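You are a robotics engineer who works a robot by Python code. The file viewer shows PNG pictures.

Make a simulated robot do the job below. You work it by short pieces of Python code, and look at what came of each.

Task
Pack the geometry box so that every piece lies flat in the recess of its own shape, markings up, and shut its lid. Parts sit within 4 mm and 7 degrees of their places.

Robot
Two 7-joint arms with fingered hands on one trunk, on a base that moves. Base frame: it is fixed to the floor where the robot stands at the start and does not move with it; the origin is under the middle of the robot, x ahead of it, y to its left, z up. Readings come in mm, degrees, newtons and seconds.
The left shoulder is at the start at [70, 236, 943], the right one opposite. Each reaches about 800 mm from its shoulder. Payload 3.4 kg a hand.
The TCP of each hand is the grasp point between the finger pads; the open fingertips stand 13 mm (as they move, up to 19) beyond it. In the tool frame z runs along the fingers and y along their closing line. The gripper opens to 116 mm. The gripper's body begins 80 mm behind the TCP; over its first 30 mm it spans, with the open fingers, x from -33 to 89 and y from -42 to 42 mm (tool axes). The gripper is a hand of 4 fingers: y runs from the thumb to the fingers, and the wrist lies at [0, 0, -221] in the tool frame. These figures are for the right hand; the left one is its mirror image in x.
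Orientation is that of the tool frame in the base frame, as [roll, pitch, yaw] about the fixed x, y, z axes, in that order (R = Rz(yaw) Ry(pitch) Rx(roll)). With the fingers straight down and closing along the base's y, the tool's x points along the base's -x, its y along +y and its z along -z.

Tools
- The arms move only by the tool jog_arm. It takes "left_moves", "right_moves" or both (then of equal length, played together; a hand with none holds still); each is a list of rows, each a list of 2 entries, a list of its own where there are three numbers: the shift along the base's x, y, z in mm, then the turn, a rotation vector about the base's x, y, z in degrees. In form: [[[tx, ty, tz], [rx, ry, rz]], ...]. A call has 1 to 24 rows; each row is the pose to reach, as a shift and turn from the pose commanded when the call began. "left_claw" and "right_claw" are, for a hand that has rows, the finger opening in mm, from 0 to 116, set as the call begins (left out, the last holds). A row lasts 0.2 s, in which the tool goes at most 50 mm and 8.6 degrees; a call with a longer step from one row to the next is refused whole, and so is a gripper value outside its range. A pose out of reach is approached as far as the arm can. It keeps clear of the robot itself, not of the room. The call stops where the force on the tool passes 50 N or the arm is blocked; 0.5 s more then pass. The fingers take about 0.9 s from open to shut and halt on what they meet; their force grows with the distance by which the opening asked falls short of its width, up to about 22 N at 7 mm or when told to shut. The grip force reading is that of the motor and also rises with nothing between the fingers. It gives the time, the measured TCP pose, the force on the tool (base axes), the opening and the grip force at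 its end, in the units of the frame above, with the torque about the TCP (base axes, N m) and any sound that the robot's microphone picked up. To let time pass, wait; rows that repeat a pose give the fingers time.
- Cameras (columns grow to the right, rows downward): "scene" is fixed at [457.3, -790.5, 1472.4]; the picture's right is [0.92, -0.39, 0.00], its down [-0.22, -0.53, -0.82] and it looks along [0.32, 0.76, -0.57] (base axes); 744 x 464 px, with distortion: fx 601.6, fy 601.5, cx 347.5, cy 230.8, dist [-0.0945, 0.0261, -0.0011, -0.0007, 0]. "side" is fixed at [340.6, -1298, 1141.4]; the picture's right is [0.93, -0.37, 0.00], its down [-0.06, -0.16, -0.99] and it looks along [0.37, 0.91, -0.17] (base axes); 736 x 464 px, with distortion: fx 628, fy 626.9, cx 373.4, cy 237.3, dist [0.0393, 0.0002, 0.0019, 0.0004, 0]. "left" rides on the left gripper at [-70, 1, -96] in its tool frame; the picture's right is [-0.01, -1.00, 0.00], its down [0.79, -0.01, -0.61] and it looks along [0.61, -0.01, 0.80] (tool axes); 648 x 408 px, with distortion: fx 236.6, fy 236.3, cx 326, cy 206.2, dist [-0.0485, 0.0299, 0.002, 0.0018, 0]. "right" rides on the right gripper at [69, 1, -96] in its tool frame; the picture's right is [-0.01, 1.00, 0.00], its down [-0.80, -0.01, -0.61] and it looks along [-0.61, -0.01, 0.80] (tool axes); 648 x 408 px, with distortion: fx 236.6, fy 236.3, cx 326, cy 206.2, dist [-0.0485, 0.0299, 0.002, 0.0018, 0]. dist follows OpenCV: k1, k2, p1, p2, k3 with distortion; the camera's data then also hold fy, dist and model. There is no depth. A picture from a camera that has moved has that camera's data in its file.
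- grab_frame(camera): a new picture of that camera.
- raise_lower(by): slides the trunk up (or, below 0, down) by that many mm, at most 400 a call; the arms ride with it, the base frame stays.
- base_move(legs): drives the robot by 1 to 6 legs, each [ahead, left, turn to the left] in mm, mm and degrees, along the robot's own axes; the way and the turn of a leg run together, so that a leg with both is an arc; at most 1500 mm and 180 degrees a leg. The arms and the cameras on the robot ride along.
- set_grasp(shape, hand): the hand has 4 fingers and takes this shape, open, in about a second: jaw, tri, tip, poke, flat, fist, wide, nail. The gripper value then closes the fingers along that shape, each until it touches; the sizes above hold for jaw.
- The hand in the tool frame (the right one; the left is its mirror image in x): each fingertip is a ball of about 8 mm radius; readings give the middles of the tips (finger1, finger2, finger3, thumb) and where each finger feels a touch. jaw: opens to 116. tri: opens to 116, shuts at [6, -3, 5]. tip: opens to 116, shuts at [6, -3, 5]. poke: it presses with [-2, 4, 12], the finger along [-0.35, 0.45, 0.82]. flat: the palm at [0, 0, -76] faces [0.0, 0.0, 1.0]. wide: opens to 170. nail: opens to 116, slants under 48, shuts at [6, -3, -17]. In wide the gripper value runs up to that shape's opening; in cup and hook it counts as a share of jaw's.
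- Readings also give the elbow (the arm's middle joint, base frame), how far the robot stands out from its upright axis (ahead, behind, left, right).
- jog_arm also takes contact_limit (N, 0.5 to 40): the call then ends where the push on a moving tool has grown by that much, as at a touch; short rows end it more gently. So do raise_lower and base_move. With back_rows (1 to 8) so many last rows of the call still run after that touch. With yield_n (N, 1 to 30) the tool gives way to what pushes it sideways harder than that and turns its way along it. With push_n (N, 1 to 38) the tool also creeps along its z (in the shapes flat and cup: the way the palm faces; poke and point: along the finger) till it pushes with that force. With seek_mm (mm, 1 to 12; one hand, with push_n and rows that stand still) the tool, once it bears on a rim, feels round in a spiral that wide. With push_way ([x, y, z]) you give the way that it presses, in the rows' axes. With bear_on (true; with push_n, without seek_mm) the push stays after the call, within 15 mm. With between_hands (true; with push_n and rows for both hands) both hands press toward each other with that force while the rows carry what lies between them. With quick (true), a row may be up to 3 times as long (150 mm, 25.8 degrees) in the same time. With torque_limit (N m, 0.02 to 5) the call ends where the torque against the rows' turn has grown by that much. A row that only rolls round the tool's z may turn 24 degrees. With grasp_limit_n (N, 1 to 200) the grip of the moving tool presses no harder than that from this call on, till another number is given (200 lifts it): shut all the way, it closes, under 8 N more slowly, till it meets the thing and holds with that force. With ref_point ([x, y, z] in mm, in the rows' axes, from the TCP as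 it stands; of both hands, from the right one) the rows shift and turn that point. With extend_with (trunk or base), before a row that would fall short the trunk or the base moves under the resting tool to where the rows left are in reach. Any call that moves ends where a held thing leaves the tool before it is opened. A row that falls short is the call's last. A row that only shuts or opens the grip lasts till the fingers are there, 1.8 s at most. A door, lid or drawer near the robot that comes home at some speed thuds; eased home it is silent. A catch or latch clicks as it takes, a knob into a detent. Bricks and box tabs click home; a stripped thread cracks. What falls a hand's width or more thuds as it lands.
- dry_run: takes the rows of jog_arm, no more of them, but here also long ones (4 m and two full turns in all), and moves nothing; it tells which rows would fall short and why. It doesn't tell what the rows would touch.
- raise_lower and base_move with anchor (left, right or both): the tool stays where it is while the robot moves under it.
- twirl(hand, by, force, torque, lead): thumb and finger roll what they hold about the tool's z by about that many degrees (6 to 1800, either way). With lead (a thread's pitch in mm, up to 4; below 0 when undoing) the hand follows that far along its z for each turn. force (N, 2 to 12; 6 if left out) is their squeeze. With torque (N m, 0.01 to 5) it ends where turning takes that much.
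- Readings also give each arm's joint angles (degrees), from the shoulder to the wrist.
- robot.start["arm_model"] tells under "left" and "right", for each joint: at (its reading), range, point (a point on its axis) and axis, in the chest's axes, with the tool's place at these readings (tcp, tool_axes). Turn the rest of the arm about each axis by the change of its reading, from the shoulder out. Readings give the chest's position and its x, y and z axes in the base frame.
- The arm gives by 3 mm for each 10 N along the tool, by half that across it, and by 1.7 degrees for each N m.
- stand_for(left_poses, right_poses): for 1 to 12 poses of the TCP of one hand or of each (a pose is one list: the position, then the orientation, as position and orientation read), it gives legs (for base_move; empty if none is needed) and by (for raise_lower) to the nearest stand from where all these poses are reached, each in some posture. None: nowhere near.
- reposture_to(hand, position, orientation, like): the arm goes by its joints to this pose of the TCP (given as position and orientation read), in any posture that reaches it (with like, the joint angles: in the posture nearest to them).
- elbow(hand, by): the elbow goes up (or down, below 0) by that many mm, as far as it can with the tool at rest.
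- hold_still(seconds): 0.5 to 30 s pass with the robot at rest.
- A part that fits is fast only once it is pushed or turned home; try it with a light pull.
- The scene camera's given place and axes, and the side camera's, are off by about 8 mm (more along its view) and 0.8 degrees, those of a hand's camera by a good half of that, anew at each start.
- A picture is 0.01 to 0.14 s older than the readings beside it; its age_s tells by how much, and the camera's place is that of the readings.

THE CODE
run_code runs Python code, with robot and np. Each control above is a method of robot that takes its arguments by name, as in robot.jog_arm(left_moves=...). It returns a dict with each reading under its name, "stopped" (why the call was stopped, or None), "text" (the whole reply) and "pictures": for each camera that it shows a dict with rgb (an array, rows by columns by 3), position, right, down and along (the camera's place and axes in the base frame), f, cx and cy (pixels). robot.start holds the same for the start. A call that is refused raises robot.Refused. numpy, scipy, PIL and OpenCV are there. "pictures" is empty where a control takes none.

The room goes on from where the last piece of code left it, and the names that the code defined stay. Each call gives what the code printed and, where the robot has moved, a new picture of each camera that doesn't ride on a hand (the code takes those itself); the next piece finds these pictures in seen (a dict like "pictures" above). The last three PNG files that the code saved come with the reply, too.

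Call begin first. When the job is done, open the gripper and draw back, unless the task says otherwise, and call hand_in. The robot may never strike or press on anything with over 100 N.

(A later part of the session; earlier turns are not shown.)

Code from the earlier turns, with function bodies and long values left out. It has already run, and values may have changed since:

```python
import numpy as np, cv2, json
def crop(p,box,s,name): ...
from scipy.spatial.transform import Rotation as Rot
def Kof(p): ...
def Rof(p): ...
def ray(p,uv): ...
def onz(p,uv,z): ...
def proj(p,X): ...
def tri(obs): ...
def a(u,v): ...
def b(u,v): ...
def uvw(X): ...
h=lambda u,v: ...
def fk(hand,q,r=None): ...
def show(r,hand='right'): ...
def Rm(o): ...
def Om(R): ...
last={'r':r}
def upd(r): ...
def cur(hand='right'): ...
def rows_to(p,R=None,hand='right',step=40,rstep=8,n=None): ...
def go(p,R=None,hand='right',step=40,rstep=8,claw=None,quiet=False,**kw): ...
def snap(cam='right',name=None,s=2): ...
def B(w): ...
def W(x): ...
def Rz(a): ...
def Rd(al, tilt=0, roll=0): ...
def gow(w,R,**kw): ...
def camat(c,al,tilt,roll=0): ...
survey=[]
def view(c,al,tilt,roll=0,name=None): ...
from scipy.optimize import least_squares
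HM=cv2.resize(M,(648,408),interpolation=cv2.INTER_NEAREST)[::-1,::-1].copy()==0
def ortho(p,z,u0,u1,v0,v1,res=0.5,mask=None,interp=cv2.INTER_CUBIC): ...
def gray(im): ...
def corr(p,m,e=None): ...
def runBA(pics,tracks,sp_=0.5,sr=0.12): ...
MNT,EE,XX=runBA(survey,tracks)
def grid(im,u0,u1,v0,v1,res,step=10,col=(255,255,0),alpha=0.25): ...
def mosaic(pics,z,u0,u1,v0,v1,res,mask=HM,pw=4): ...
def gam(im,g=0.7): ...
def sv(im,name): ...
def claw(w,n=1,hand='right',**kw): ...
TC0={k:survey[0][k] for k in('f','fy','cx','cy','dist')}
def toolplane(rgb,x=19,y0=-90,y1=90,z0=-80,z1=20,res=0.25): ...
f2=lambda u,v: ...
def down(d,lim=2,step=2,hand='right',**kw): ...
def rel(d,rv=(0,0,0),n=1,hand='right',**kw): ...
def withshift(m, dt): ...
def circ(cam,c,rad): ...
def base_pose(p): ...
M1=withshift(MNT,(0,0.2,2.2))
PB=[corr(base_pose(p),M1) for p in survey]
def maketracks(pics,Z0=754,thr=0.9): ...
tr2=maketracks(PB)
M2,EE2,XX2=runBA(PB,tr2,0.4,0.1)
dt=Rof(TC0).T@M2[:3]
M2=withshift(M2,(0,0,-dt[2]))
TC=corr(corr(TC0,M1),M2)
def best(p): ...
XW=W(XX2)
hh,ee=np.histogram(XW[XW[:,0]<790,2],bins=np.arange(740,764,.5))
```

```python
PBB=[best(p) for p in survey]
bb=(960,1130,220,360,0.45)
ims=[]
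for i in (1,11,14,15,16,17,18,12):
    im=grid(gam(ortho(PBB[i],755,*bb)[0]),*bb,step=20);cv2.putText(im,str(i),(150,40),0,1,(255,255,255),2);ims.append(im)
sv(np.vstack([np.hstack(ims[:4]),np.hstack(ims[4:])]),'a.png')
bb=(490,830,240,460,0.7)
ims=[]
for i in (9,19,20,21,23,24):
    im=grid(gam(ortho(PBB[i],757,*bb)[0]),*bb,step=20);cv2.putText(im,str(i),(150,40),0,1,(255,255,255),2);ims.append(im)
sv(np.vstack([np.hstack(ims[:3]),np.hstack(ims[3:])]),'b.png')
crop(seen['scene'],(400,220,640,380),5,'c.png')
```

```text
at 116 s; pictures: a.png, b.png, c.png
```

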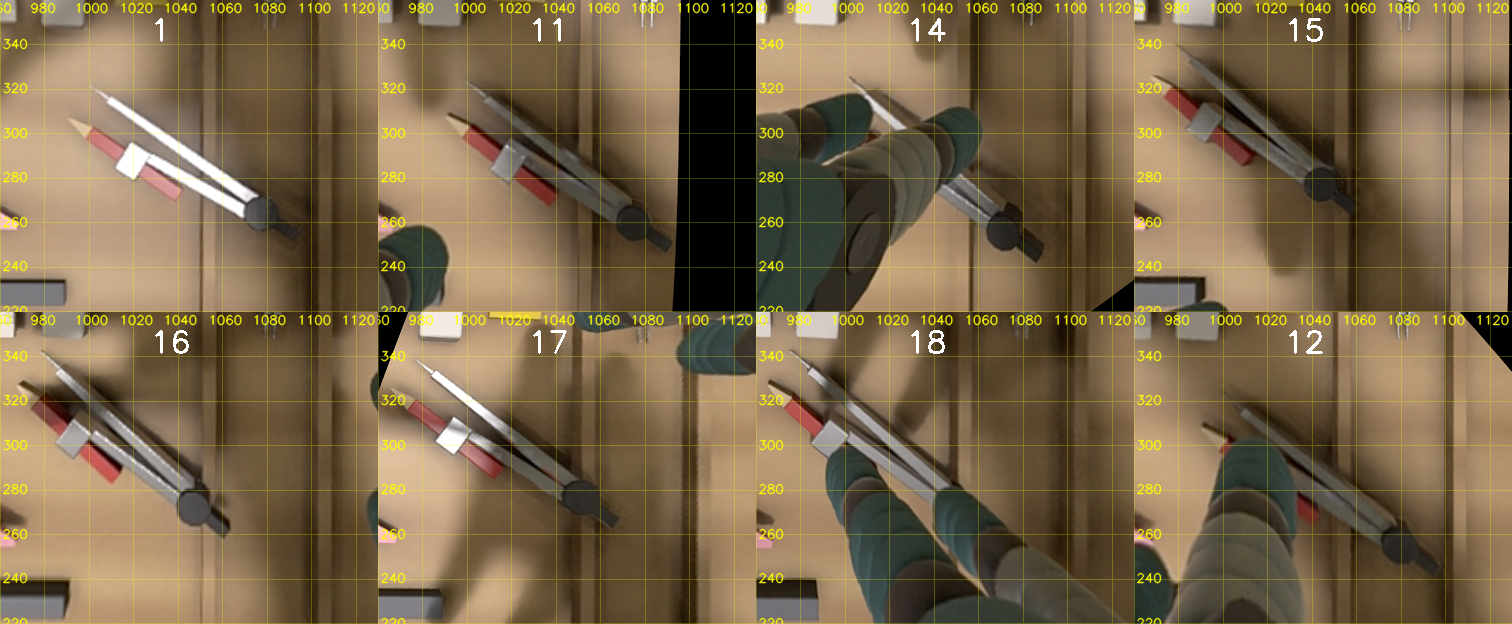

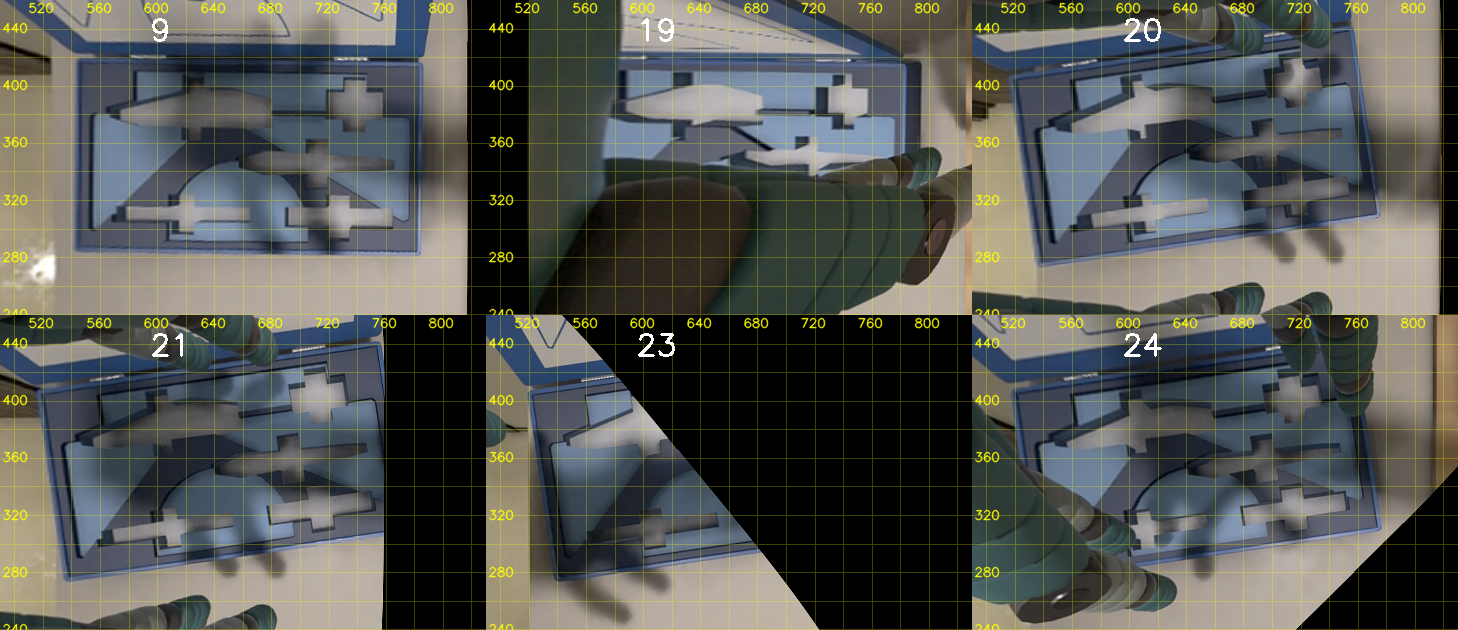

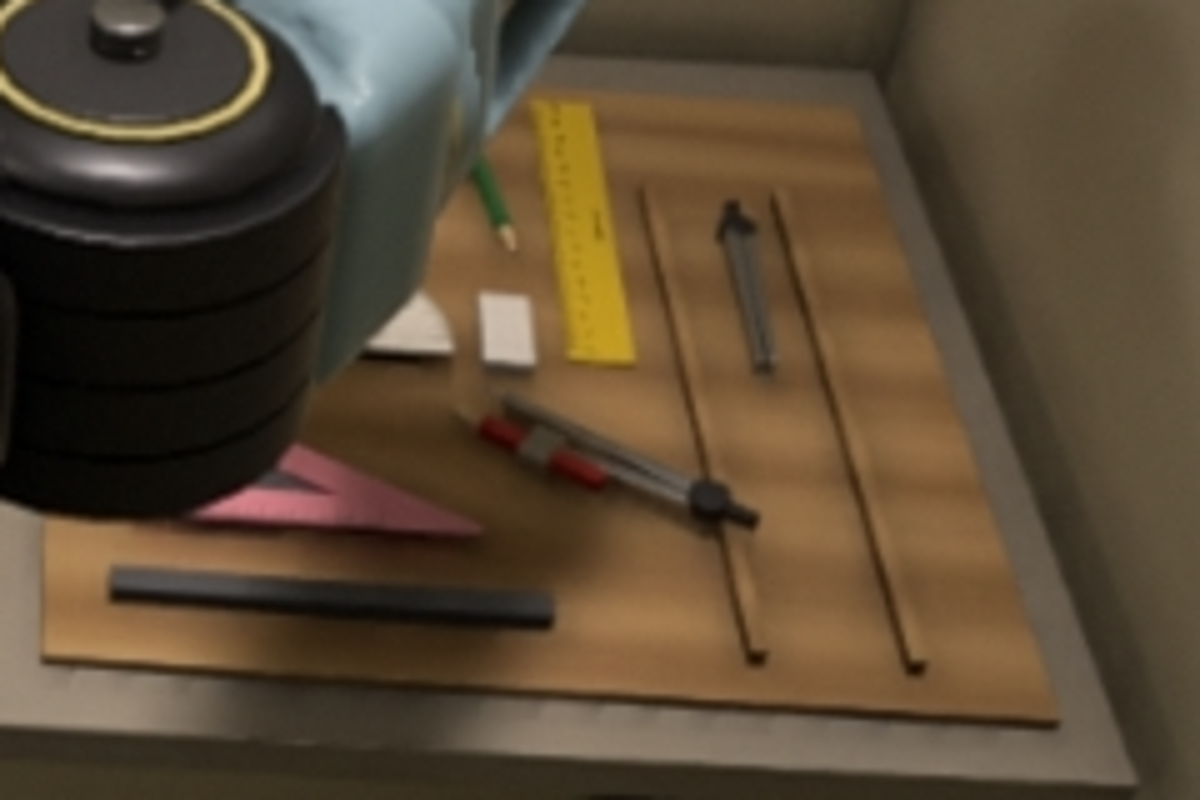

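```python
def keep(t):
    X=W(t[0]);obs=t[1]
    if 965<X[0]<1105 and 240<X[1]<345: 
        A=[o for o in obs if o[0]<=14];Bq=[o for o in obs if o[0]>14];return [(t[0],q) for q in(A,Bq) if len(q)>=3]
    if X[0]<800:
        new=obs[0][0]>=20;q=[o for o in obs if (o[0]>=20)==new];return [(t[0],q)] if len(q)>=2 else []
    return [t]
tr3=[q for t in tr2 for q in keep(t)]
M2,EE2,XX2=runBA(PB,tr3,0.4,0.1)
dt=Rof(TC0).T@M2[:3];print(dt,M2[3:].round(2).tolist())
M2=withshift(M2,(0,0,-dt[2]));SV=[corr(p,M2,EE2[i]) for i,p in enumerate(PB)];TC=corr(corr(TC0,M1),M2);print(TC['position'])
def R2(a): a=np.radians(a);return np.array([[np.cos(a),-np.sin(a)],[np.sin(a),np.cos(a)]])
def fr2w(fr,P):  # frame (u,v,angle); P (...,3) -> W
    P=np.array(P,float);o=P.copy();o[...,:2]=P[...,:2]@R2(fr[2]).T+np.array(fr[:2]);return o
def w2fr(fr,P):
    P=np.array(P,float);o=P.copy();o[...,:2]=(P[...,:2]-np.array(fr[:2]))@R2(fr[2]);return o
def orthof(p,fr,z,u0,u1,v0,v1,res,mask=None):
    U,V=np.meshgrid(np.arange(u0,u1,res),np.arange(v1,v0,-res))
    Zs=np.full(U.size,z) if np.isscalar(z) else z(U.ravel(),V.ravel())
    X=B(fr2w(fr,np.c_[U.ravel(),V.ravel(),Zs]));px=proj(p,X);cc=(X-p['position'])@Rof(p).T
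    px[(cc[:,2]<10)|((cc[:,0]**2+cc[:,1]**2)>3.2*cc[:,2]**2)]=-100
    mx=px[:,0].reshape(U.shape).astype(np.float32);my=px[:,1].reshape(U.shape).astype(np.float32)
    return cv2.remap(p['rgb'],mx,my,cv2.INTER_CUBIC)
BOX0=np.array([665.3,351.3,-0.9]);BOX=np.array([647.5,359.5,8.2])
bb=(-125,125,-72,72,0.17)
sv(grid(gam(orthof(SV[9],BOX0,755.5,*bb),.6),*bb),'a.png')
sv(grid(gam(orthof(SV[20],BOX,755.5,*bb),.6),*bb),'b.png')
sv(grid(gam(orthof(SV[22],BOX,755.5,*bb),.6),*bb),'c.png')
```

```text
cost 6368.114587208852 it 32 median px 0.22565806988994624 sd mount [0.13, 0.6, 1.1, 0.04, 0.04, 0.04]
[-0.6 -0.1  1.1] [0.05, -0.09, 0.08]
[ 68.4   2.1 -94. ]
at 116 s; pictures: a.png, b.png, c.png
```

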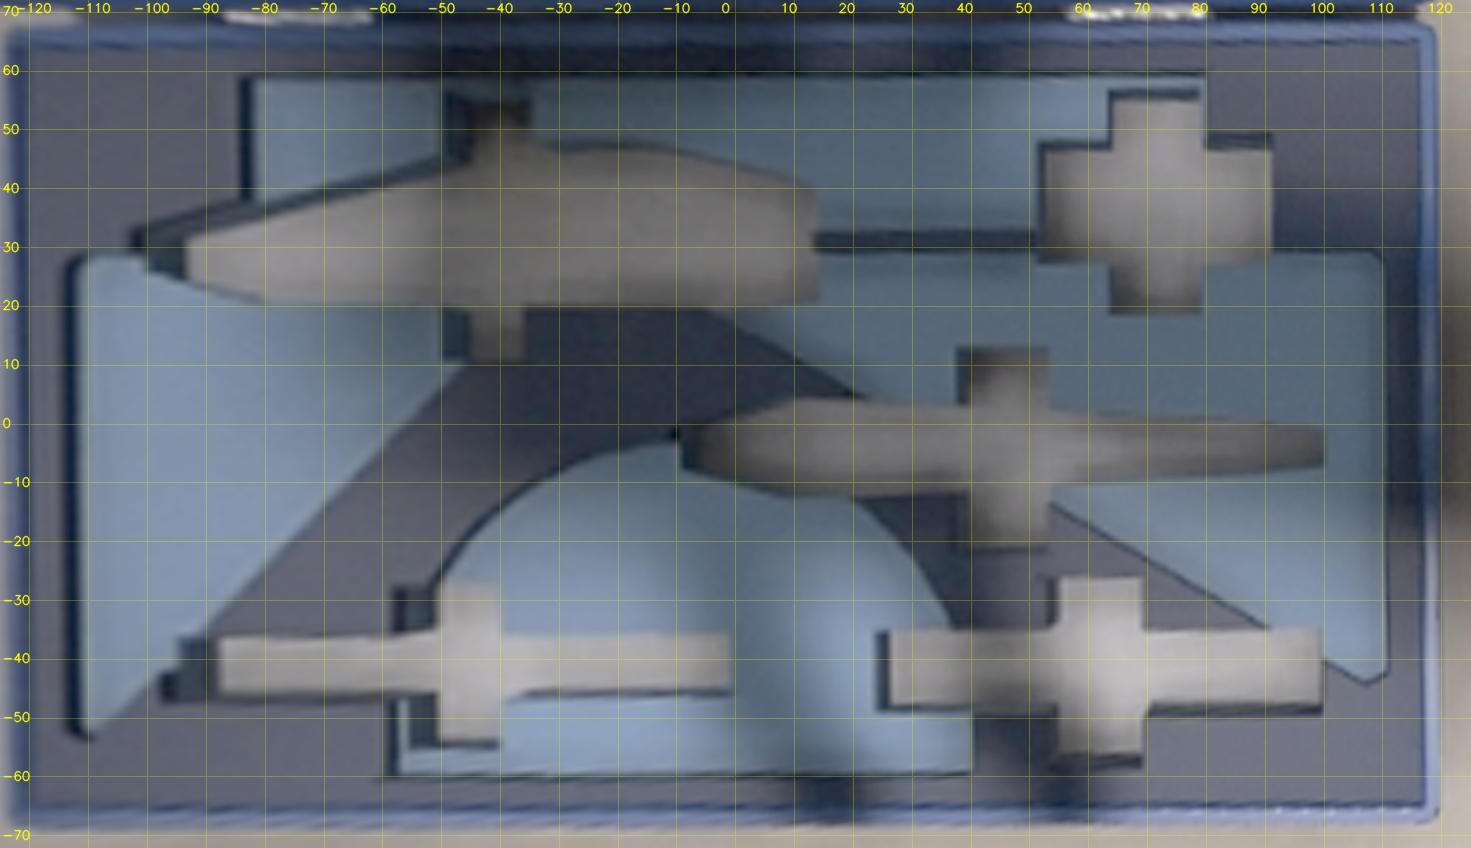

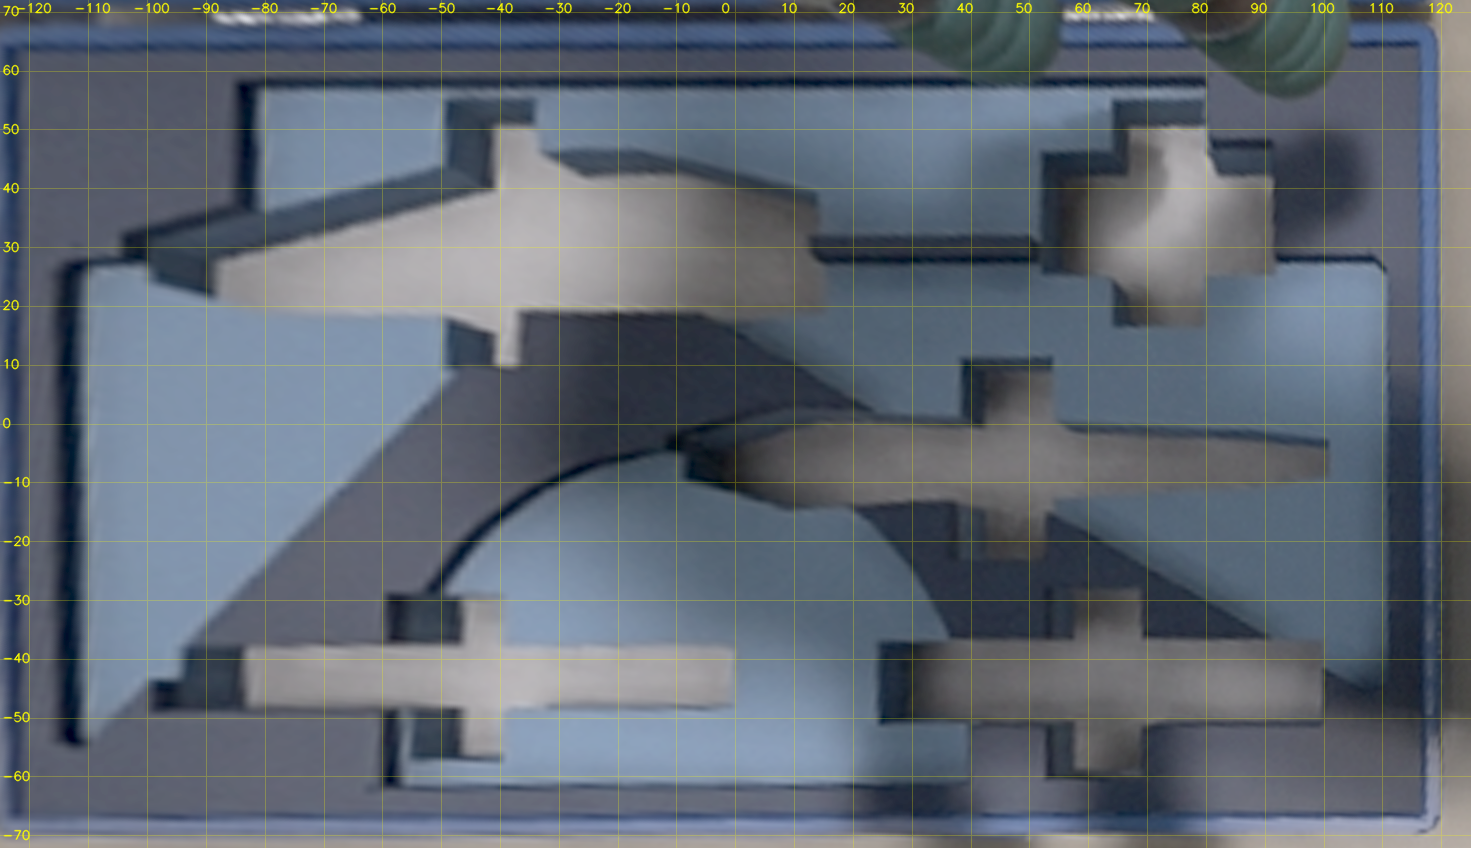

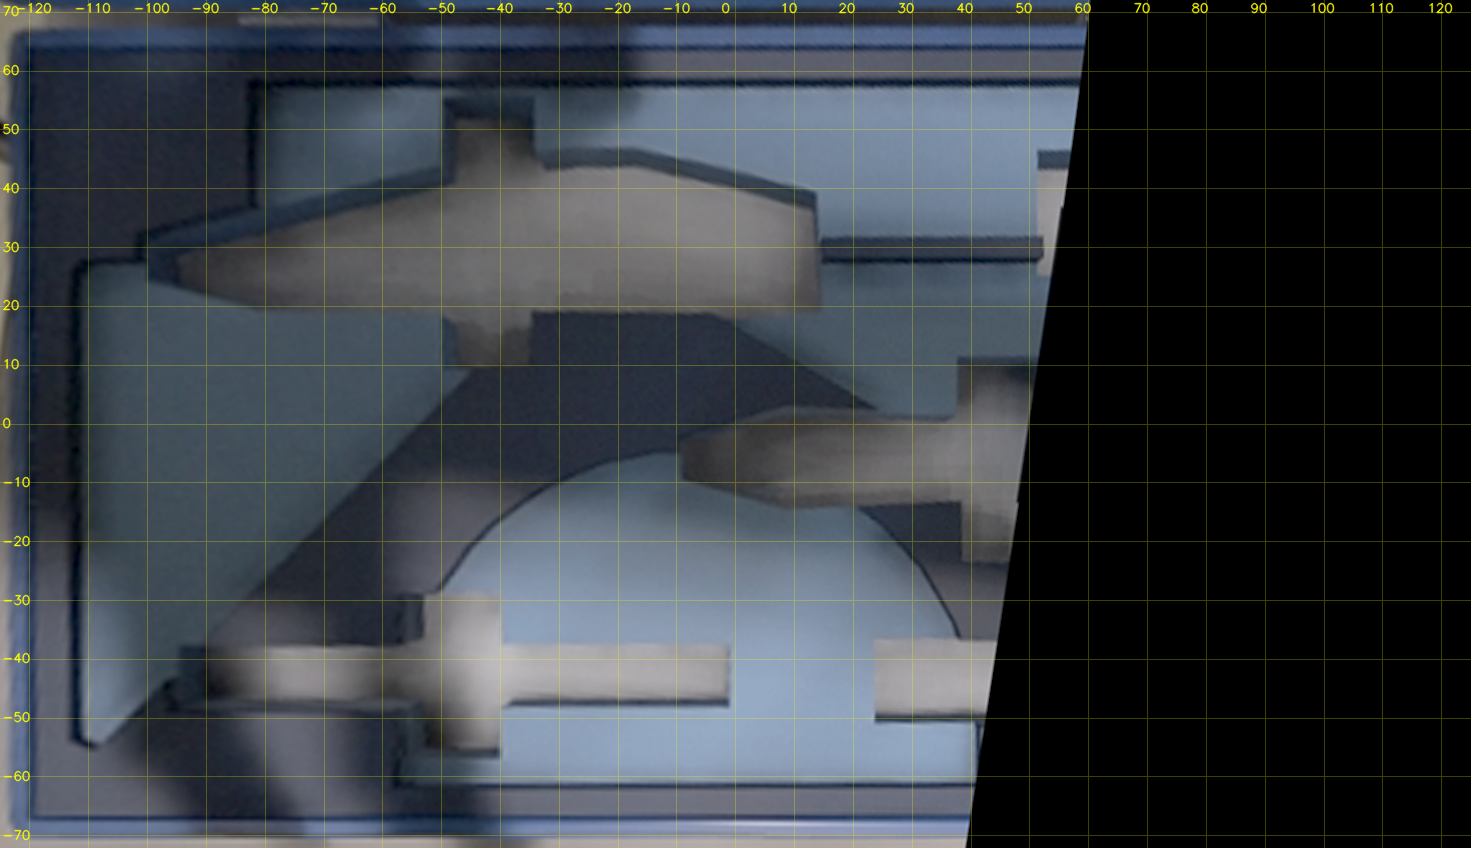

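```python
from scipy.ndimage import map_coordinates,gaussian_filter1d
# segments: (name, p, q, level) ; the recess lies to the LEFT of p->q.  level 0 = shallow floor, 1 = foam top
SEG=[('pen_top',(-3,-35.7),(-38,-35.7),0),('pen_end',(-1,-45),(-1,-37),0),('pen_bot',(-38,-46.5),(-3,-46.5),0),
('pen_top2',(-60,-35.7),(-88,-35.7),1),('pen_bot2',(-92,-46.5),(-60,-46.5),1),('pen_L',(-94,-37.2),(-94,-40.5),0),
('penw_R',(-39.5,-34),(-39.5,-28.5),0),('penw_R2',(-39.5,-53.5),(-39.5,-48),0),('penw_T',(-41,-27),(-49,-27),0),('penw_B',(-53,-55),(-41,-55),0),
('lead_L',(24,-36.5),(24,-47.5),0),('lead_T',(36,-35),(26,-35),0),('lead_B',(26,-49),(39,-49),0),('lead_T2',(89,-35),(71,-35),1),('lead_B2',(71,-49),(98,-49),1),('lead_R',(100,-47.5),(100,-42),1),('lead_T3',(53,-35),(41,-35),1),('lead_B3',(43,-49),(53,-49),1),
('leadw_T',(68,-26),(56,-26),1),('leadw_B',(56,-58),(68,-58),1),('leadw_R',(69.5,-33.5),(69.5,-27.5),1),('leadw_R2',(69.5,-56.5),(69.5,-50.5),1),
('er_L',(52,46.5),(52,34.5),0),('er_T',(62,48),(54,48),0),('er_B',(54,27),(62,27),0),('er_B2',(81,27),(90,27),0),('er_R',(91.5,31),(91.5,46.5),1),('erw_B',(65.5,18.3),(78,18.3),0),('erw_T',(78,56.5),(65.5,56.5),0),('erw_L',(64,25.5),(64,20),0),('erw_R',(79.5,20),(79.5,25.5),0),('erw_L2',(64,55),(64,49.5),0),
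('dv_T',(98,-0.4),(56,2),0),('dv_B',(64,-9.8),(98,-7.3),0),('dv_R',(100.3,-6),(100.3,-1.5),0),('dv_L',(-9,-3.3),(-9,-6.5),0),('dv_B1',(-7,-8),(7,-12),0),('dv_B2',(10,-12.4),(19,-12),0),('dv_T1',(7,3.7),(-5,-0.2),1),('dv_T2',(20,4),(11,4.3),1),('dv_B3',(24,-11.9),(37,-11.2),1),('dvw_T',(52,13),(40,13),0),('dvw_L',(38.3,11.5),(38.3,4.5),0),('dvw_R',(53.5,4),(53.5,11.5),0),('dvw_B',(40,-21.3),(52,-21.3),1),
('cp_T1',(-51,45),(-79,38),0),('cp_T2',(-19,48.5),(-32,48.5),0),('cp_T3',(12,41.3),(-15,48),0),('cp_R',(14,22),(14,28),0),('cp_R2',(14,34),(14,39.5),0),('cp_B',(-78,21),(-51,20.7),0),('cp_B2',(-33,20.5),(-8,20.4),1),('cp_B3',(0,20.3),(12,20.3),0),('cp_B1',(-98,25.6),(-83,21.5),0),('cp_L',(-100,29),(-100,27),0),('cpw_T',(-36,57),(-48,57),0),('cpw_L',(-49.5,55.5),(-49.5,47),0),('cpw_R',(-34.3,50),(-34.3,55.5),0),('cpw_L2',(-49.5,19),(-49.5,12.5),0),
('or_L',(-111.5,26),(-111.5,-50),1),('or_H',(-89,-34),(-48,9),1),('or_T',(-102,29.7),(-109,29.7),1),('or_H2',(-106,-51.5),(-98,-43.5),1),
('pk_R',(110.5,-40),(110.5,27),1),('pk_T',(107,29.7),(94,29.7),1),('pk_T2',(50,29.7),(17,29.7),1),('pk_H',(-1,17.7),(20,5.7),1),('pk_H2',(56,-14.7),(88,-33.3),1),
('ru_T',(62,59.5),(-79,59.5),1),('ru_L',(-81.5,57),(-81.5,40),1),('ru_B',(17,33),(50,33),1),('ru_R',(80,50),(80,58),1),
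('pr_B',(-55,-59.6),(39,-59.6),1),('pr_R',(41,-58),(41,-51),1),('pr_L',(-57.5,-48),(-57.5,-58),1)]
for a0,a1 in [(22,36),(36,50),(96,112),(112,128),(128,144)]:
    f_=lambda t:(-8.3+49.3*np.cos(np.radians(t)),-52+49.3*np.sin(np.radians(t)));SEG.append(('pr_A%d'%a0,f_(a0),f_(a1),1))
SP=np.array([s[1] for s in SEG],float);SQ=np.array([s[2] for s in SEG],float);SL=np.array([s[3] for s in SEG]);SN=[s[0] for s in SEG]
LEV=np.array([754.4,757.2])
def normals():
    d=SQ-SP;L=np.linalg.norm(d,axis=1);d=d/L[:,None];return np.c_[-d[:,1],d[:,0]],L
def edgeobs(p,fr,mask=None,rng=2.0,use=None,occl_only=False):
    N,L=normals();out=[];img=np.log(p['rgb'].astype(np.float32)+12);cb=w2fr(fr,W(p['position']))
    for k in range(len(SEG)):
        if use is not None and not use(SN[k]): continue
        n=max(1,int(L[k]/6))
        for t in (np.arange(n)+.5)/n:
            c=SP[k]+(SQ[k]-SP[k])*t;z=LEV[SL[k]];hgt=cb[2]-z
            slope=((cb[:2]-c)@N[k])/hgt   # >0: the wall is seen
            if np.linalg.norm(cb[:2]-c)>1.35*hgt: continue
            wall=slope*(2.8 if SL[k]==1 else 8)
            if slope>0.02 and (SL[k]==1): continue
            if 0.02<slope and wall<1.6: continue
            s=np.arange(-rng-1,rng+1.01,0.1);al=np.linspace(-.5,.5,5)*min(L[k]/n,6)
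            d=(SQ[k]-SP[k])/L[k];P=c+s[:,None,None]*N[k]+al[None,:,None]*d
            px=proj(p,B(fr2w(fr,np.concatenate([P,np.full(P.shape[:2]+(1,),z)],2))).reshape(-1,3))
            if px.min()<2 or px[:,0].max()>645 or px[:,1].max()>402: continue
            if mask is not None and not mask[px[:,1].round().astype(int),px[:,0].round().astype(int)].all(): continue
            v=np.stack([map_coordinates(p['rgb'][...,ch].astype(np.float32),[px[:,1],px[:,0]],order=1) for ch in range(3)],1).reshape(len(s),5,3).mean(1)
            if SL[k]==1: f=v.mean(1)
            elif slope>0.02: f=-v.mean(1)
            else: f=(v[:,0]-v[:,2])*1.5
            g=gaussian_filter1d(f,4,order=1,mode='nearest')*10;g[:10]=-9;g[-10:]=-9
            i=np.argmax(g)
            if g[i]<6 or i<=10 or i>=len(s)-11: continue
            so=s[i]+0.1*(g[i-1]-g[i+1])/(2*(g[i-1]-2*g[i]+g[i+1]))
            q=c+so*N[k];X=B(fr2w(fr,np.r_[q,z]));dv=X-p['position']
            out.append((k,t,W(p['position']),W(dv/np.linalg.norm(dv)),min(1,g[i]/12)*(150/hgt)))
    return out
def obsres(ob,fr,lev,offs=None):
    N,L=normals();k=np.array([o[0] for o in ob]);t=np.array([o[1] for o in ob]);O=np.array([o[2] for o in ob]);Dv=np.array([o[3] for o in ob])
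    X=O+Dv*((lev[SL[k]]-O[:,2])/Dv[:,2])[:,None];q=w2fr(fr,X)[:,:2]
    r=((q-SP[k])*N[k]).sum(1)
    if offs is not None: r=r-(offs[k,0]+offs[k,1]*(t-.5)*2)
    return r,np.array([o[4] for o in ob])
BOX=np.array([647.7,357.7,8.3])
old=[5,6,7,8,9];new=[20,21,22,23,24]
for it,rng in enumerate((2.5,1.5,1.2)):
    obs={i:edgeobs(SV[i],BOX0 if i in old else BOX,HM,rng) for i in old+new}
    N,L=normals()
    def rs(x):
        offs=x[5+30:].reshape(-1,2);out=[]
        for j,i in enumerate(old+new):
            fr=(BOX0 if i in old else x[2:5])+x[5+3*j:8+3*j]
            if obs[i]: r_,w_=obsres(obs[i],fr,x[:2],offs);out.append(r_*w_/0.2)
        return np.r_[np.concatenate(out),(x[5:35].reshape(-1,3)/[.3,.3,.1]).ravel(),offs[:,0]/1.,offs[:,1]/(0.01*L)]
    so=least_squares(rs,np.r_[LEV,BOX,np.zeros(30+2*len(SEG))],loss='soft_l1');x=so.x
    LEV=x[:2];BOX=x[2:5];offs=x[35:].reshape(-1,2)
    SP=SP+N*(offs[:,0]-offs[:,1])[:,None];SQ=SQ+N*(offs[:,0]+offs[:,1])[:,None]
    print(LEV,BOX.round(2).tolist(),[len(o) for o in obs.values()],np.median(abs(so.fun))*.2)
print(x[5:35].reshape(-1,3).round(2).tolist())
cnt=np.bincount([o[0] for v in obs.values() for o in v],minlength=len(SEG))
for k in range(len(SEG)): print(SN[k],SP[k],SQ[k],cnt[k],end=' | ')
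```

```text
[755.2 758.6] [647.8, 357.71, 8.2] [84, 59, 121, 99, 90, 114, 108, 67, 37, 120] 0.047926482603154026
[755.2 758.6] [647.8, 357.7, 8.18] [85, 63, 120, 99, 90, 113, 107, 68, 37, 120] 0.04152611236436861
[755.2 758.6] [647.79, 357.69, 8.18] [85, 63, 120, 99, 89, 113, 107, 68, 37, 120] 0.041343031435729316
[[0.01, 0.09, -0.01], [0.31, 0.18, -0.03], [0.15, 0.07, -0.01], [-0.16, -0.14, 0.01], [-0.31, -0.16, 0.05], [0.14, -0.07, -0.02], [0.02, -0.05, -0.07], [-0.15, 0.07, -0.03], [-0.16, -0.09, 0.08], [0.14, 0.14, 0.06]]
pen_top [ -3.  -35.7] [-38.  -35.7] 44 | pen_end [ -0.9 -45. ] [ -0.9 -37. ] 9 | pen_bot [-38.  -46.4] [ -3.  -46.4] 10 | pen_top2 [-60.  -35.8] [-88.  -36.1] 27 | pen_bot2 [-92.  -46.4] [-60.  -46.5] 5 | pen_L [-94.9 -37.2] [-94.9 -40.5] 7 | penw_R [-40. -34.] [-40.  -28.5] 9 | penw_R2 [-39.9 -53.5] [-39.9 -48. ] 9 | penw_T [-41. -27.] [-49. -27.] 6 | penw_B [-53.  -55.1] [-41.  -55.2] 9 | lead_L [ 23.8 -36.5] [ 23.8 -47.5] 7 | lead_T [ 36.  -34.8] [ 26.  -34.8] 7 | lead_B [ 26. -49.] [ 39. -49.] 4 | lead_T2 [ 89.  -34.7] [ 71.  -34.7] 15 | lead_B2 [ 71.  -48.9] [ 98.  -48.6] 7 | lead_R [100.  -47.5] [100. -42.] 1 | lead_T3 [ 53.  -34.8] [ 41.  -34.8] 10 | lead_B3 [ 43.  -48.9] [ 53.  -48.9] 2 | leadw_T [ 68.  -25.9] [ 56.  -25.9] 4 | leadw_B [ 56.  -57.6] [ 68.  -57.6] 3 | leadw_R [ 69.7 -33.5] [ 69.7 -27.5] 2 | leadw_R2 [ 69.7 -56.5] [ 69.7 -50.5] 2 | er_L [51.5 46.5] [51.4 34.5] 7 | er_T [62.  48.5] [54.  48.5] 7 | er_B [54.  27.3] [62.  27.3] 7 | er_B2 [81.  27.3] [90.  27.3] 7 | er_R [91.7 31. ] [91.6 46.5] 4 | erw_B [65.5 18.6] [78.  18.5] 14 | erw_T [78.  57.4] [65.5 57.3] 12 | erw_L [63.6 25.5] [63.6 20. ] 6 | erw_R [79.6 20. ] [79.6 25.5] 3 | erw_L2 [63.5 55. ] [63.5 49.5] 5 | dv_T [98.   0.2] [56.   2.5] 21 | dv_B [ 64.  -10.1] [98.  -7.7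] 35 | dv_R [100.6  -6. ] [100.6  -1.5] 5 | dv_L [-9.3 -3.3] [-9.3 -6.5] 8 | dv_B1 [-7.1 -8.2] [  6.9 -12.2] 14 | dv_B2 [ 10.  -12.6] [ 19.  -12.2] 9 | dv_T1 [7.  3.7] [-5.  -0.2] 0 | dv_T2 [20.  4.] [11.   4.3] 0 | dv_B3 [ 24. -12.] [ 37.  -11.3] 18 | dvw_T [52.  13.4] [40.  13.4] 11 | dvw_L [37.8 11.5] [37.8  4.5] 5 | dvw_R [53.6  4. ] [53.6 11.5] 6 | dvw_B [ 40.  -21.3] [ 52.  -21.3] 7 | cp_T1 [-51.2  45.7] [-79.1  38.4] 36 | cp_T2 [-19.   48.8] [-32.   48.6] 18 | cp_T3 [12.1 41.8] [-14.9  48.4] 32 | cp_R [14.8 22. ] [14.8 28. ] 7 | cp_R2 [14. 34.] [14.  39.5] 7 | cp_B [-78.   20.8] [-51.   20.4] 36 | cp_B2 [-33.   20.2] [-8.  19.9] 36 | cp_B3 [ 0.  19.9] [12.  20.6] 18 | cp_B1 [-98.   25.7] [-83.   21.3] 13 | cp_L [-99.9  29. ] [-99.9  27. ] 6 | cpw_T [-36.   57.3] [-48.   57.1] 7 | cpw_L [-50.   55.5] [-50.  47.] 7 | cpw_R [-34.4  50. ] [-34.4  55.5] 4 | cpw_L2 [-50.  19.] [-50.   12.5] 8 | or_L [-111.5   26. ] [-111.5  -50. ] 0 | or_H [-88.5 -34.5] [-46.5   7.6] 76 | or_T [-102.    29.7] [-109.    29.7] 0 | or_H2 [-105.7  -51.8] [-97.7 -43.8] 6 | pk_R [111. -40.] [110.5  27. ] 11 | pk_T [107.   29.7] [94.  29.7] 0 | pk_T2 [50.  29.7] [17.  29.7] 0 | pk_H [-0.7 18.3] [20.2  6.1] 28 | pk_H2 [ 56.2 -14.3] [ 88.3 -32.7] 31 | ru_T [62.  59.5] [-79.   59.5] 0 | ru_L [-81.5  57. ] [-81.5  40. ] 0 | ru_B [17.  32.6] [50.  32.7] 41 | ru_R [80.5 50. ] [80.5 58. ] 1 | pr_B [-55.  -59.2] [ 39.  -58.8] 28 | pr_R [ 40.8 -58. ] [ 40.8 -51. ] 6 | pr_L [-56.4 -48. ] [-56.4 -58. ] 1 | pr_A22 [ 37.5 -33.5] [ 31.6 -23. ] 12 | pr_A36 [ 31.6 -23. ] [ 23.4 -14.2] 10 | pr_A96 [-13.5  -3. ] [-26.8  -6.3] 0 | pr_A112 [-26.6  -6.6] [-38.4 -13.5] 2 | pr_A128 [-38.4 -13.4] [-47.8 -23.4] 3 |
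at 116 s; pictures: none, as the robot has not moved
```

```python
def handpts(shape,w):
    P=[]
    if shape=='nail':
        ty=w/2+7.5;tz=np.interp(w,[0,30,48,57,70,116],[-19,-17,-13,-7,3,5]);ky=np.interp(w,[0,10,20,30,56,70,116],[52,57,60,63,63,57,58]);kz=np.interp(w,[0,30,70],[-44,-53,-48])
    else:
        ty=w/2+8;tz=4.5;ky=np.interp(w,[0,8,25,55,116],[37,40,46,55,58]);kz=np.interp(w,[8,25,116],[-40,-42,-48])
    for x in(19,-19):
        for s in(1,-1):
            for t in np.linspace(0,1,5): P.append([x,s*(ty+(ky-ty)*t),tz+(kz-tz)*t,8.5+2*t])
            for t in (.33,.66,1): P.append([x,s*(ky+(22-ky)*t),kz+(-88-kz)*t,12])
    for z in(-92,-115,-140):
        for x in(-20,20):
            for y in(-28,0,28): P.append([x,y,z,16])
    P+=[[-48,0,-105,20],[-48,0,-125,20],[75,0,-105,22],[60,0,-135,20],[0,0,-165,42],[0,0,-221,58]]
    return np.array(P)
def clear(w,R,shape,wd):
    H=handpts(shape,wd);X=np.array(w)+W(H[:,:3]@R.T);rad=H[:,3];q=w2fr(BOX,X)
    c,s=np.cos(np.radians(22)),np.sin(np.radians(22));y=q[:,1]-69.0;z=q[:,2]-760
    al=y*s+z*c;nn=y*c-z*s
    d=np.sqrt(np.maximum(abs(q[:,0])-122,0)**2+np.maximum(np.maximum(-al,al-np.where(abs(q[:,0])<35,148,139)),0)**2+np.maximum(np.maximum(-nn,nn-9),0)**2)-rad
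    return d.min(),min((1162-X[:,0]-rad).min(),(555-X[:,1]-rad).min()),(X[:,2]-rad).min()
def pathclear(w,R,wd=None,shape=None):
    p0,R0=cur();r=last['r'];shape=shape or r['right_shape'];wds=[r['right_gripper_width']]+([] if wd is None else [wd])
    R=R0 if R is None else R;rv=Rot.from_matrix(R@R0.T).as_rotvec();w0=W(p0)
    return np.min([clear(w0+(np.array(w)-w0)*t,Rot.from_rotvec(rv*t).as_matrix()@R0,shape,x) for t in np.linspace(0,1,25) for x in wds],0)
def mv(w,R=None,claw=None,minlid=6,minz=None,fine=0,**kw):
    w=np.array(w,float);c=pathclear(w,R,claw);c0=pathclear(W(cur()[0]),None)
    if c[0]<min(minlid,c0[0]-.5) or c[1]<min(8,c0[1]-.5) or (minz is not None and c[2]<min(minz,c0[2]-.5)): raise Exception('path not clear: lid %.1f wall %.1f lowest %.1f'%tuple(c))
    R=cur()[1] if R is None else R
    r=go(B(w),R,quiet=True,claw=claw,**kw)
    for k in range(fine):
        if r['stopped']: break
        p,Rc=cur()
        if np.linalg.norm(W(p)-w)<0.7 and Rot.from_matrix(Rc@R.T).magnitude()<0.005: break
        r=go(B(w),R,quiet=True)
    p,Rc=cur()
    print('at',W(p),'err',W(p)-w,'rot',W(Rot.from_matrix(Rc@R.T).as_rotvec(degrees=True)),'clr',c.round(0),'elb u %.0f q7 %.0f'%(W(r['right_elbow'])[0],r['right_joint angles'][6]),'F',r['right_ft_force'],'w',r['right_gripper_width'])
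    return r
print(clear(np.array([780,385,804]),Rd(90,11),'jaw',116))
XW=W(XX2)+[0,0,dt[2]]
for n,(u0,u1,v0,v1) in dict(lead=(832,858,385,472),eraser=(975,1003,343,392),pencil=(978,1004,408,510),div=(1074,1098,342,460),rail=(1046,1062,205,468),rail2=(1099,1115,205,468),bar=(835,995,215,240),comp=(965,1070,255,345)).items():
    s=(XW[:,0]>u0)&(XW[:,0]<u1)&(XW[:,1]>v0)&(XW[:,1]<v1);print(n,XW[s].round(1).tolist())
bb=(1040,1120,330,470,0.15)
sv(np.hstack([grid(gam(ortho(SV[i],753,*bb)[0],.6),*bb) for i in(14,11,17)]),'a.png')
bb=(820,870,380,480,0.12)
sv(np.hstack([grid(gam(ortho(SV[i],755,*bb)[0],.6),*bb) for i in(19,3,10,24)]),'b.png')
bb=(965,1015,335,515,0.2)
sv(np.hstack([grid(gam(ortho(SV[i],755,*bb)[0],.6),*bb) for i in(2,11,12,18,14)]),'c.png')
```

```text
(np.float64(-0.25454189774926306), np.float64(95.5), np.float64(787.4573067623312))
lead [[840.5, 394.3, 755.1], [840.2, 409.8, 754.7], [849.4, 412.7, 754.4], [839.3, 465.8, 754.1], [849.4, 414.2, 752.9], [850.0, 394.2, 748.8]]
eraser [[981.3, 385.8, 755.3], [995.6, 349.4, 755.7], [997.5, 384.8, 755.7], [979.3, 350.3, 755.3], [984.3, 387.8, 754.8], [1002.3, 385.3, 755.8], [1000.6, 351.6, 755.7], [987.5, 387.1, 752.7], [980.3, 376.5, 754.2]]
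pencil [[993.2, 427.4, 753.8], [998.5, 428.3, 753.0], [997.0, 418.2, 752.1]]
div [[1084.8, 434.5, 754.9], [1088.0, 454.4, 753.3], [1086.8, 413.3, 749.0], [1082.2, 414.1, 756.6], [1087.7, 446.6, 752.8], [1077.9, 374.2, 758.3], [1084.4, 455.0, 752.3], [1080.6, 435.0, 754.4], [1091.8, 435.0, 754.1], [1083.1, 445.8, 749.6], [1080.2, 418.6, 754.4], [1092.0, 441.9, 753.9], [1079.9, 360.5, 754.5], [1084.7, 360.1, 754.5]]
rail [[1048.4, 282.7, 763.0], [1051.0, 291.0, 748.9]]
rail2 []
bar [[842.7, 232.7, 749.3], [842.7, 223.9, 754.1], [988.2, 231.7, 753.4], [939.3, 234.0, 750.4]]
comp [[993.2, 312.6, 757.1], [966.1, 326.7, 750.2], [968.0, 261.6, 757.7], [1006.4, 313.6, 760.8], [989.8, 311.7, 756.9], [1017.9, 311.9, 762.7], [1023.3, 303.0, 756.6], [993.0, 312.8, 757.0], [1000.0, 302.7, 754.2], [1066.0, 264.0, 762.5], [1018.1, 296.3, 758.2], [1018.9, 279.8, 759.4], [1012.1, 284.7, 756.4], [966.5, 257.8, 758.0], [966.3, 257.6, 757.6], [1048.4, 282.7, 763.0], [1051.0, 291.0, 748.9], [990.9, 306.0, 752.2]]
at 116 s; pictures: a.png, b.png, c.png
```

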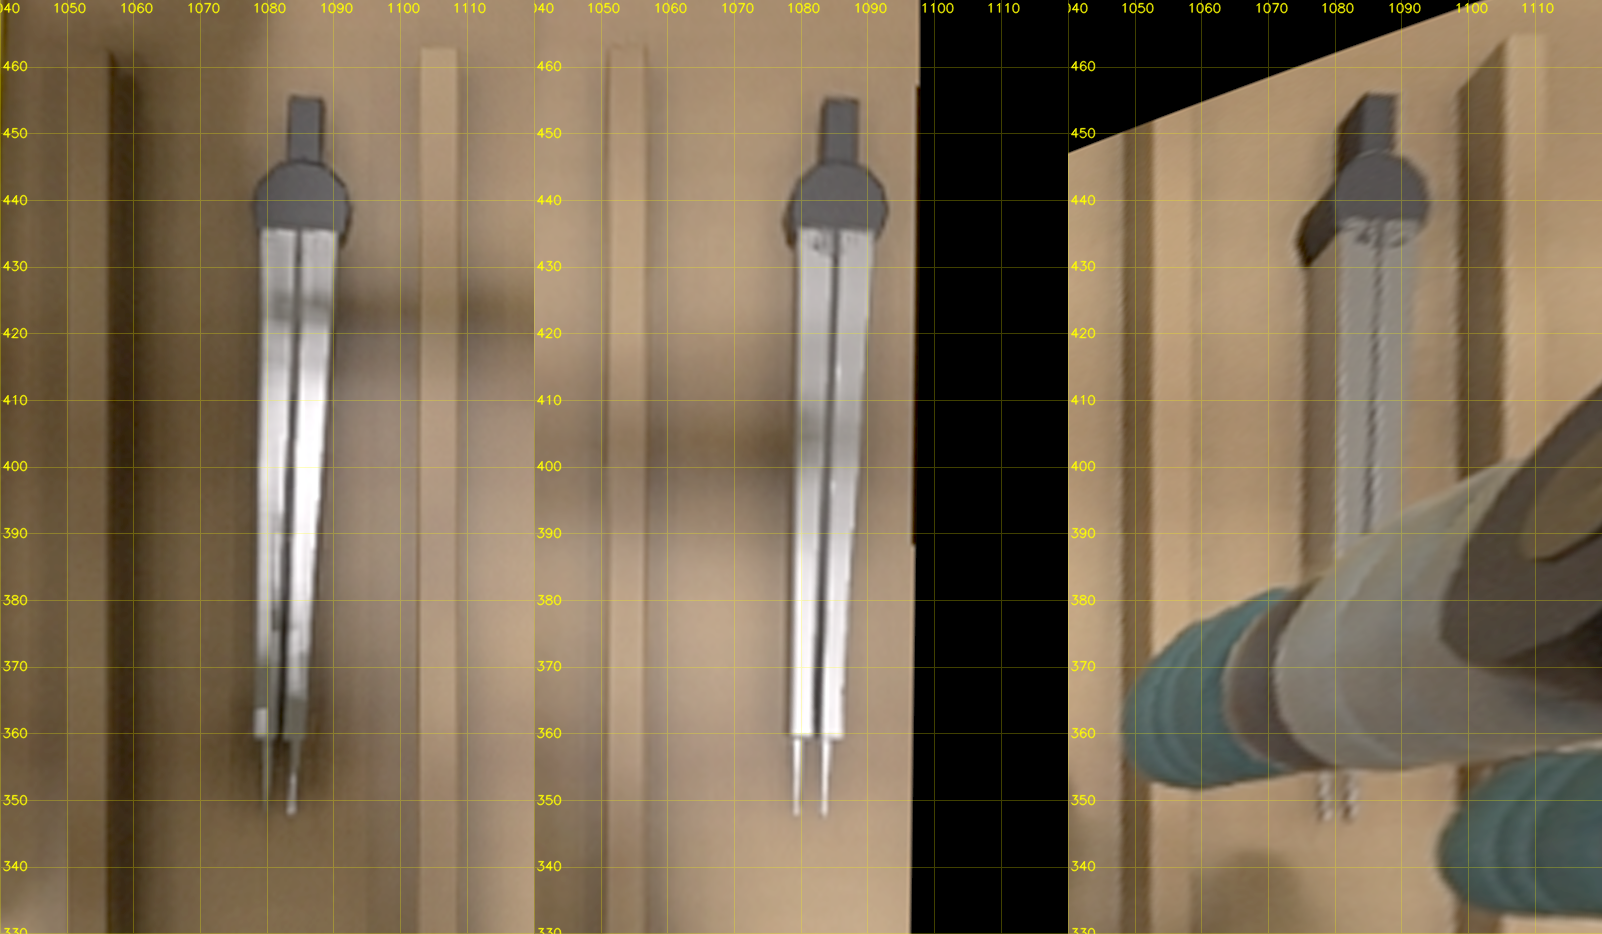

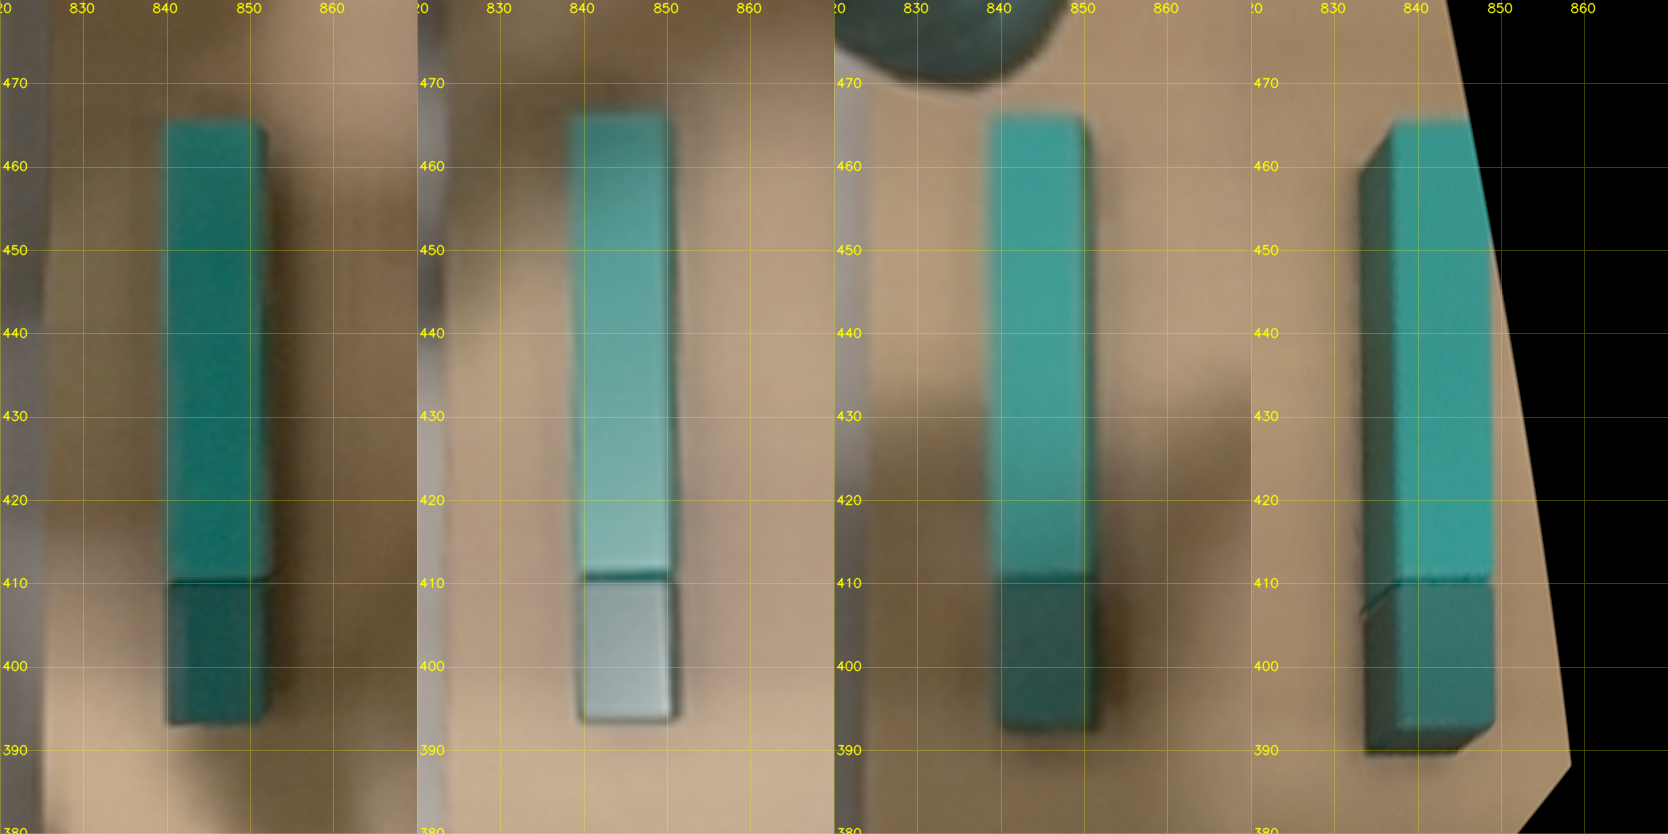

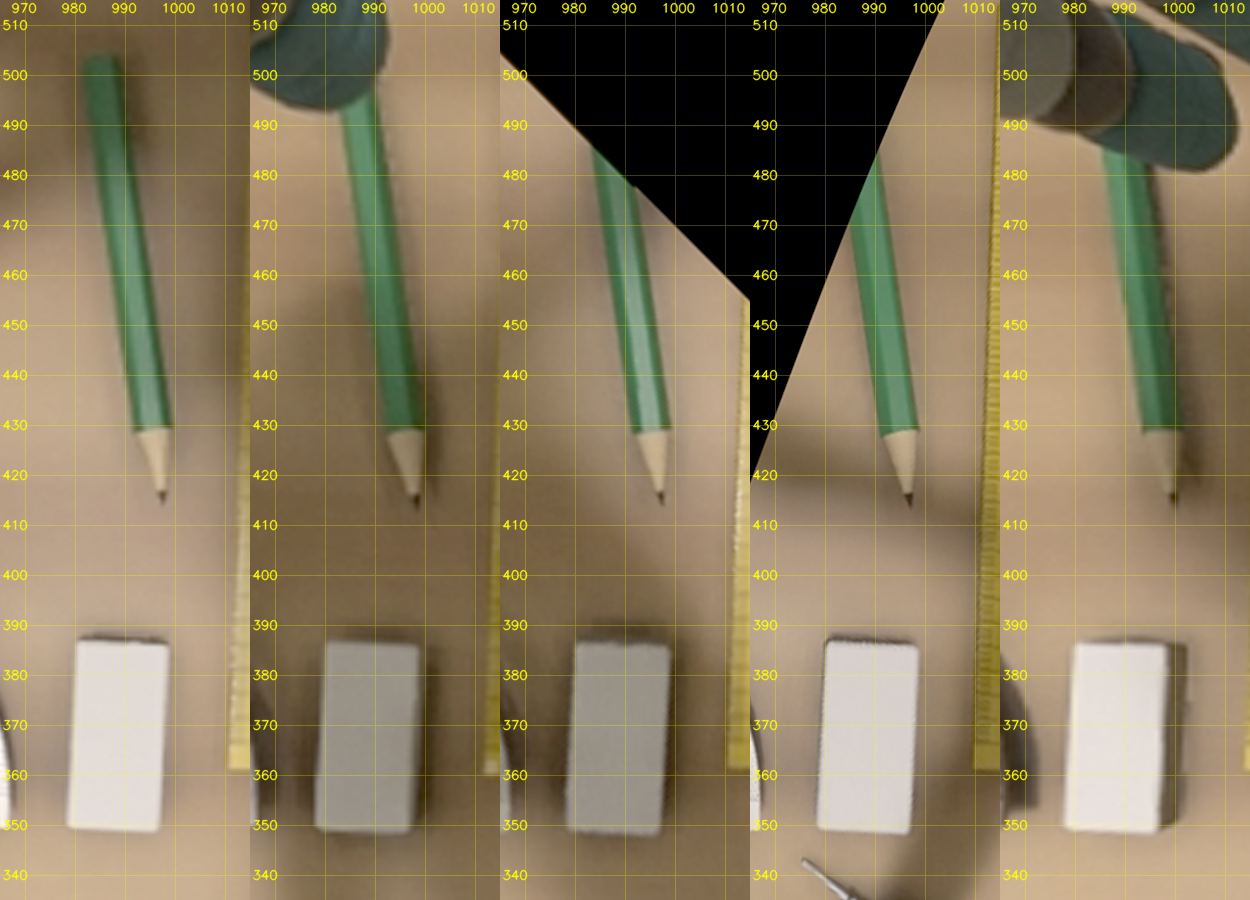

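```python
def tb(p): # picture whose frame is the tool: camera from the calibration
    return TC
def tipsW(p=None,r=None):
    r=r or last['r'];p0,R=cur();return W(p0+np.array(r['right_fingertips'])@R.T)
def camtool(q):
    # tool pose implied by a corrected camera pose
    R=Rof(q).T@Rof(TC);return W(q['position']-R@TC['position']),R
def alpha(R): 
    x=W(R[:,0]);return np.degrees(np.arctan2(x[0],-x[1]))
def look(z,half=60,res=0.15,name='a.png',c=None,tips=True,g=.6,fr=None):
    q=best(snap('right'));t,R=camtool(q);c=t[:2] if c is None else c
    bb=(c[0]-half,c[0]+half,c[1]-half,c[1]+half,res)
    im=grid(gam(ortho(q,z,*bb)[0],g),*bb)
    if tips:
        for f in last['r']['right_fingertips']:
            x=t+W(R@np.array(f));cv2.circle(im,(int((x[0]-bb[0])/res),int((bb[3]-x[1])/res)),int(8/res),(255,0,0),1)
        cv2.drawMarker(im,(int((t[0]-bb[0])/res),int((bb[3]-t[1])/res)),(255,0,0),0,14,1)
    sv(im,name);print('tool by camera',t,'alpha %.2f'%alpha(R));return q
def rawv(q,name='b.png',s=2,g=.75): sv(cv2.resize(gam(q['rgb'][::-1,::-1],g),None,fx=s,fy=s,interpolation=cv2.INTER_CUBIC),name)
mv((700,330,840),Rd(30),claw=26)
mv((845,340,830),Rd(0.5))
mv((845,429.7,785),Rd(0.5),fine=2)
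q=look(754.3);rawv(q)
```

```text
at [699.7 329.3 842.6] err [-0.3 -0.7  2.6] rot [0.3 0.2 0. ] clr [ 43. 132. 789.] elb u 992 q7 138 F [-0.1, 0.7, 0.7] w 52.8
at [843.9 341.7 825.5] err [-1.1  1.7 -4.5] rot [-0.2 -0.1  0. ] clr [ 89. 147. 817.] elb u 1070 q7 142 F [0.1, 0.2, -0.6] w 25.2
at [844.6 429.9 784.9] err [-0.4  0.2 -0.1] rot [0.1 0.  0. ] clr [ 37.  57. 772.] elb u 1033 q7 134 F [1.1, 0.3, -0.3] w 25.2
tool by camera [844.6 430.7 785.2] alpha 0.48
at 122 s; pictures: scene, side, a.png, b.png
```

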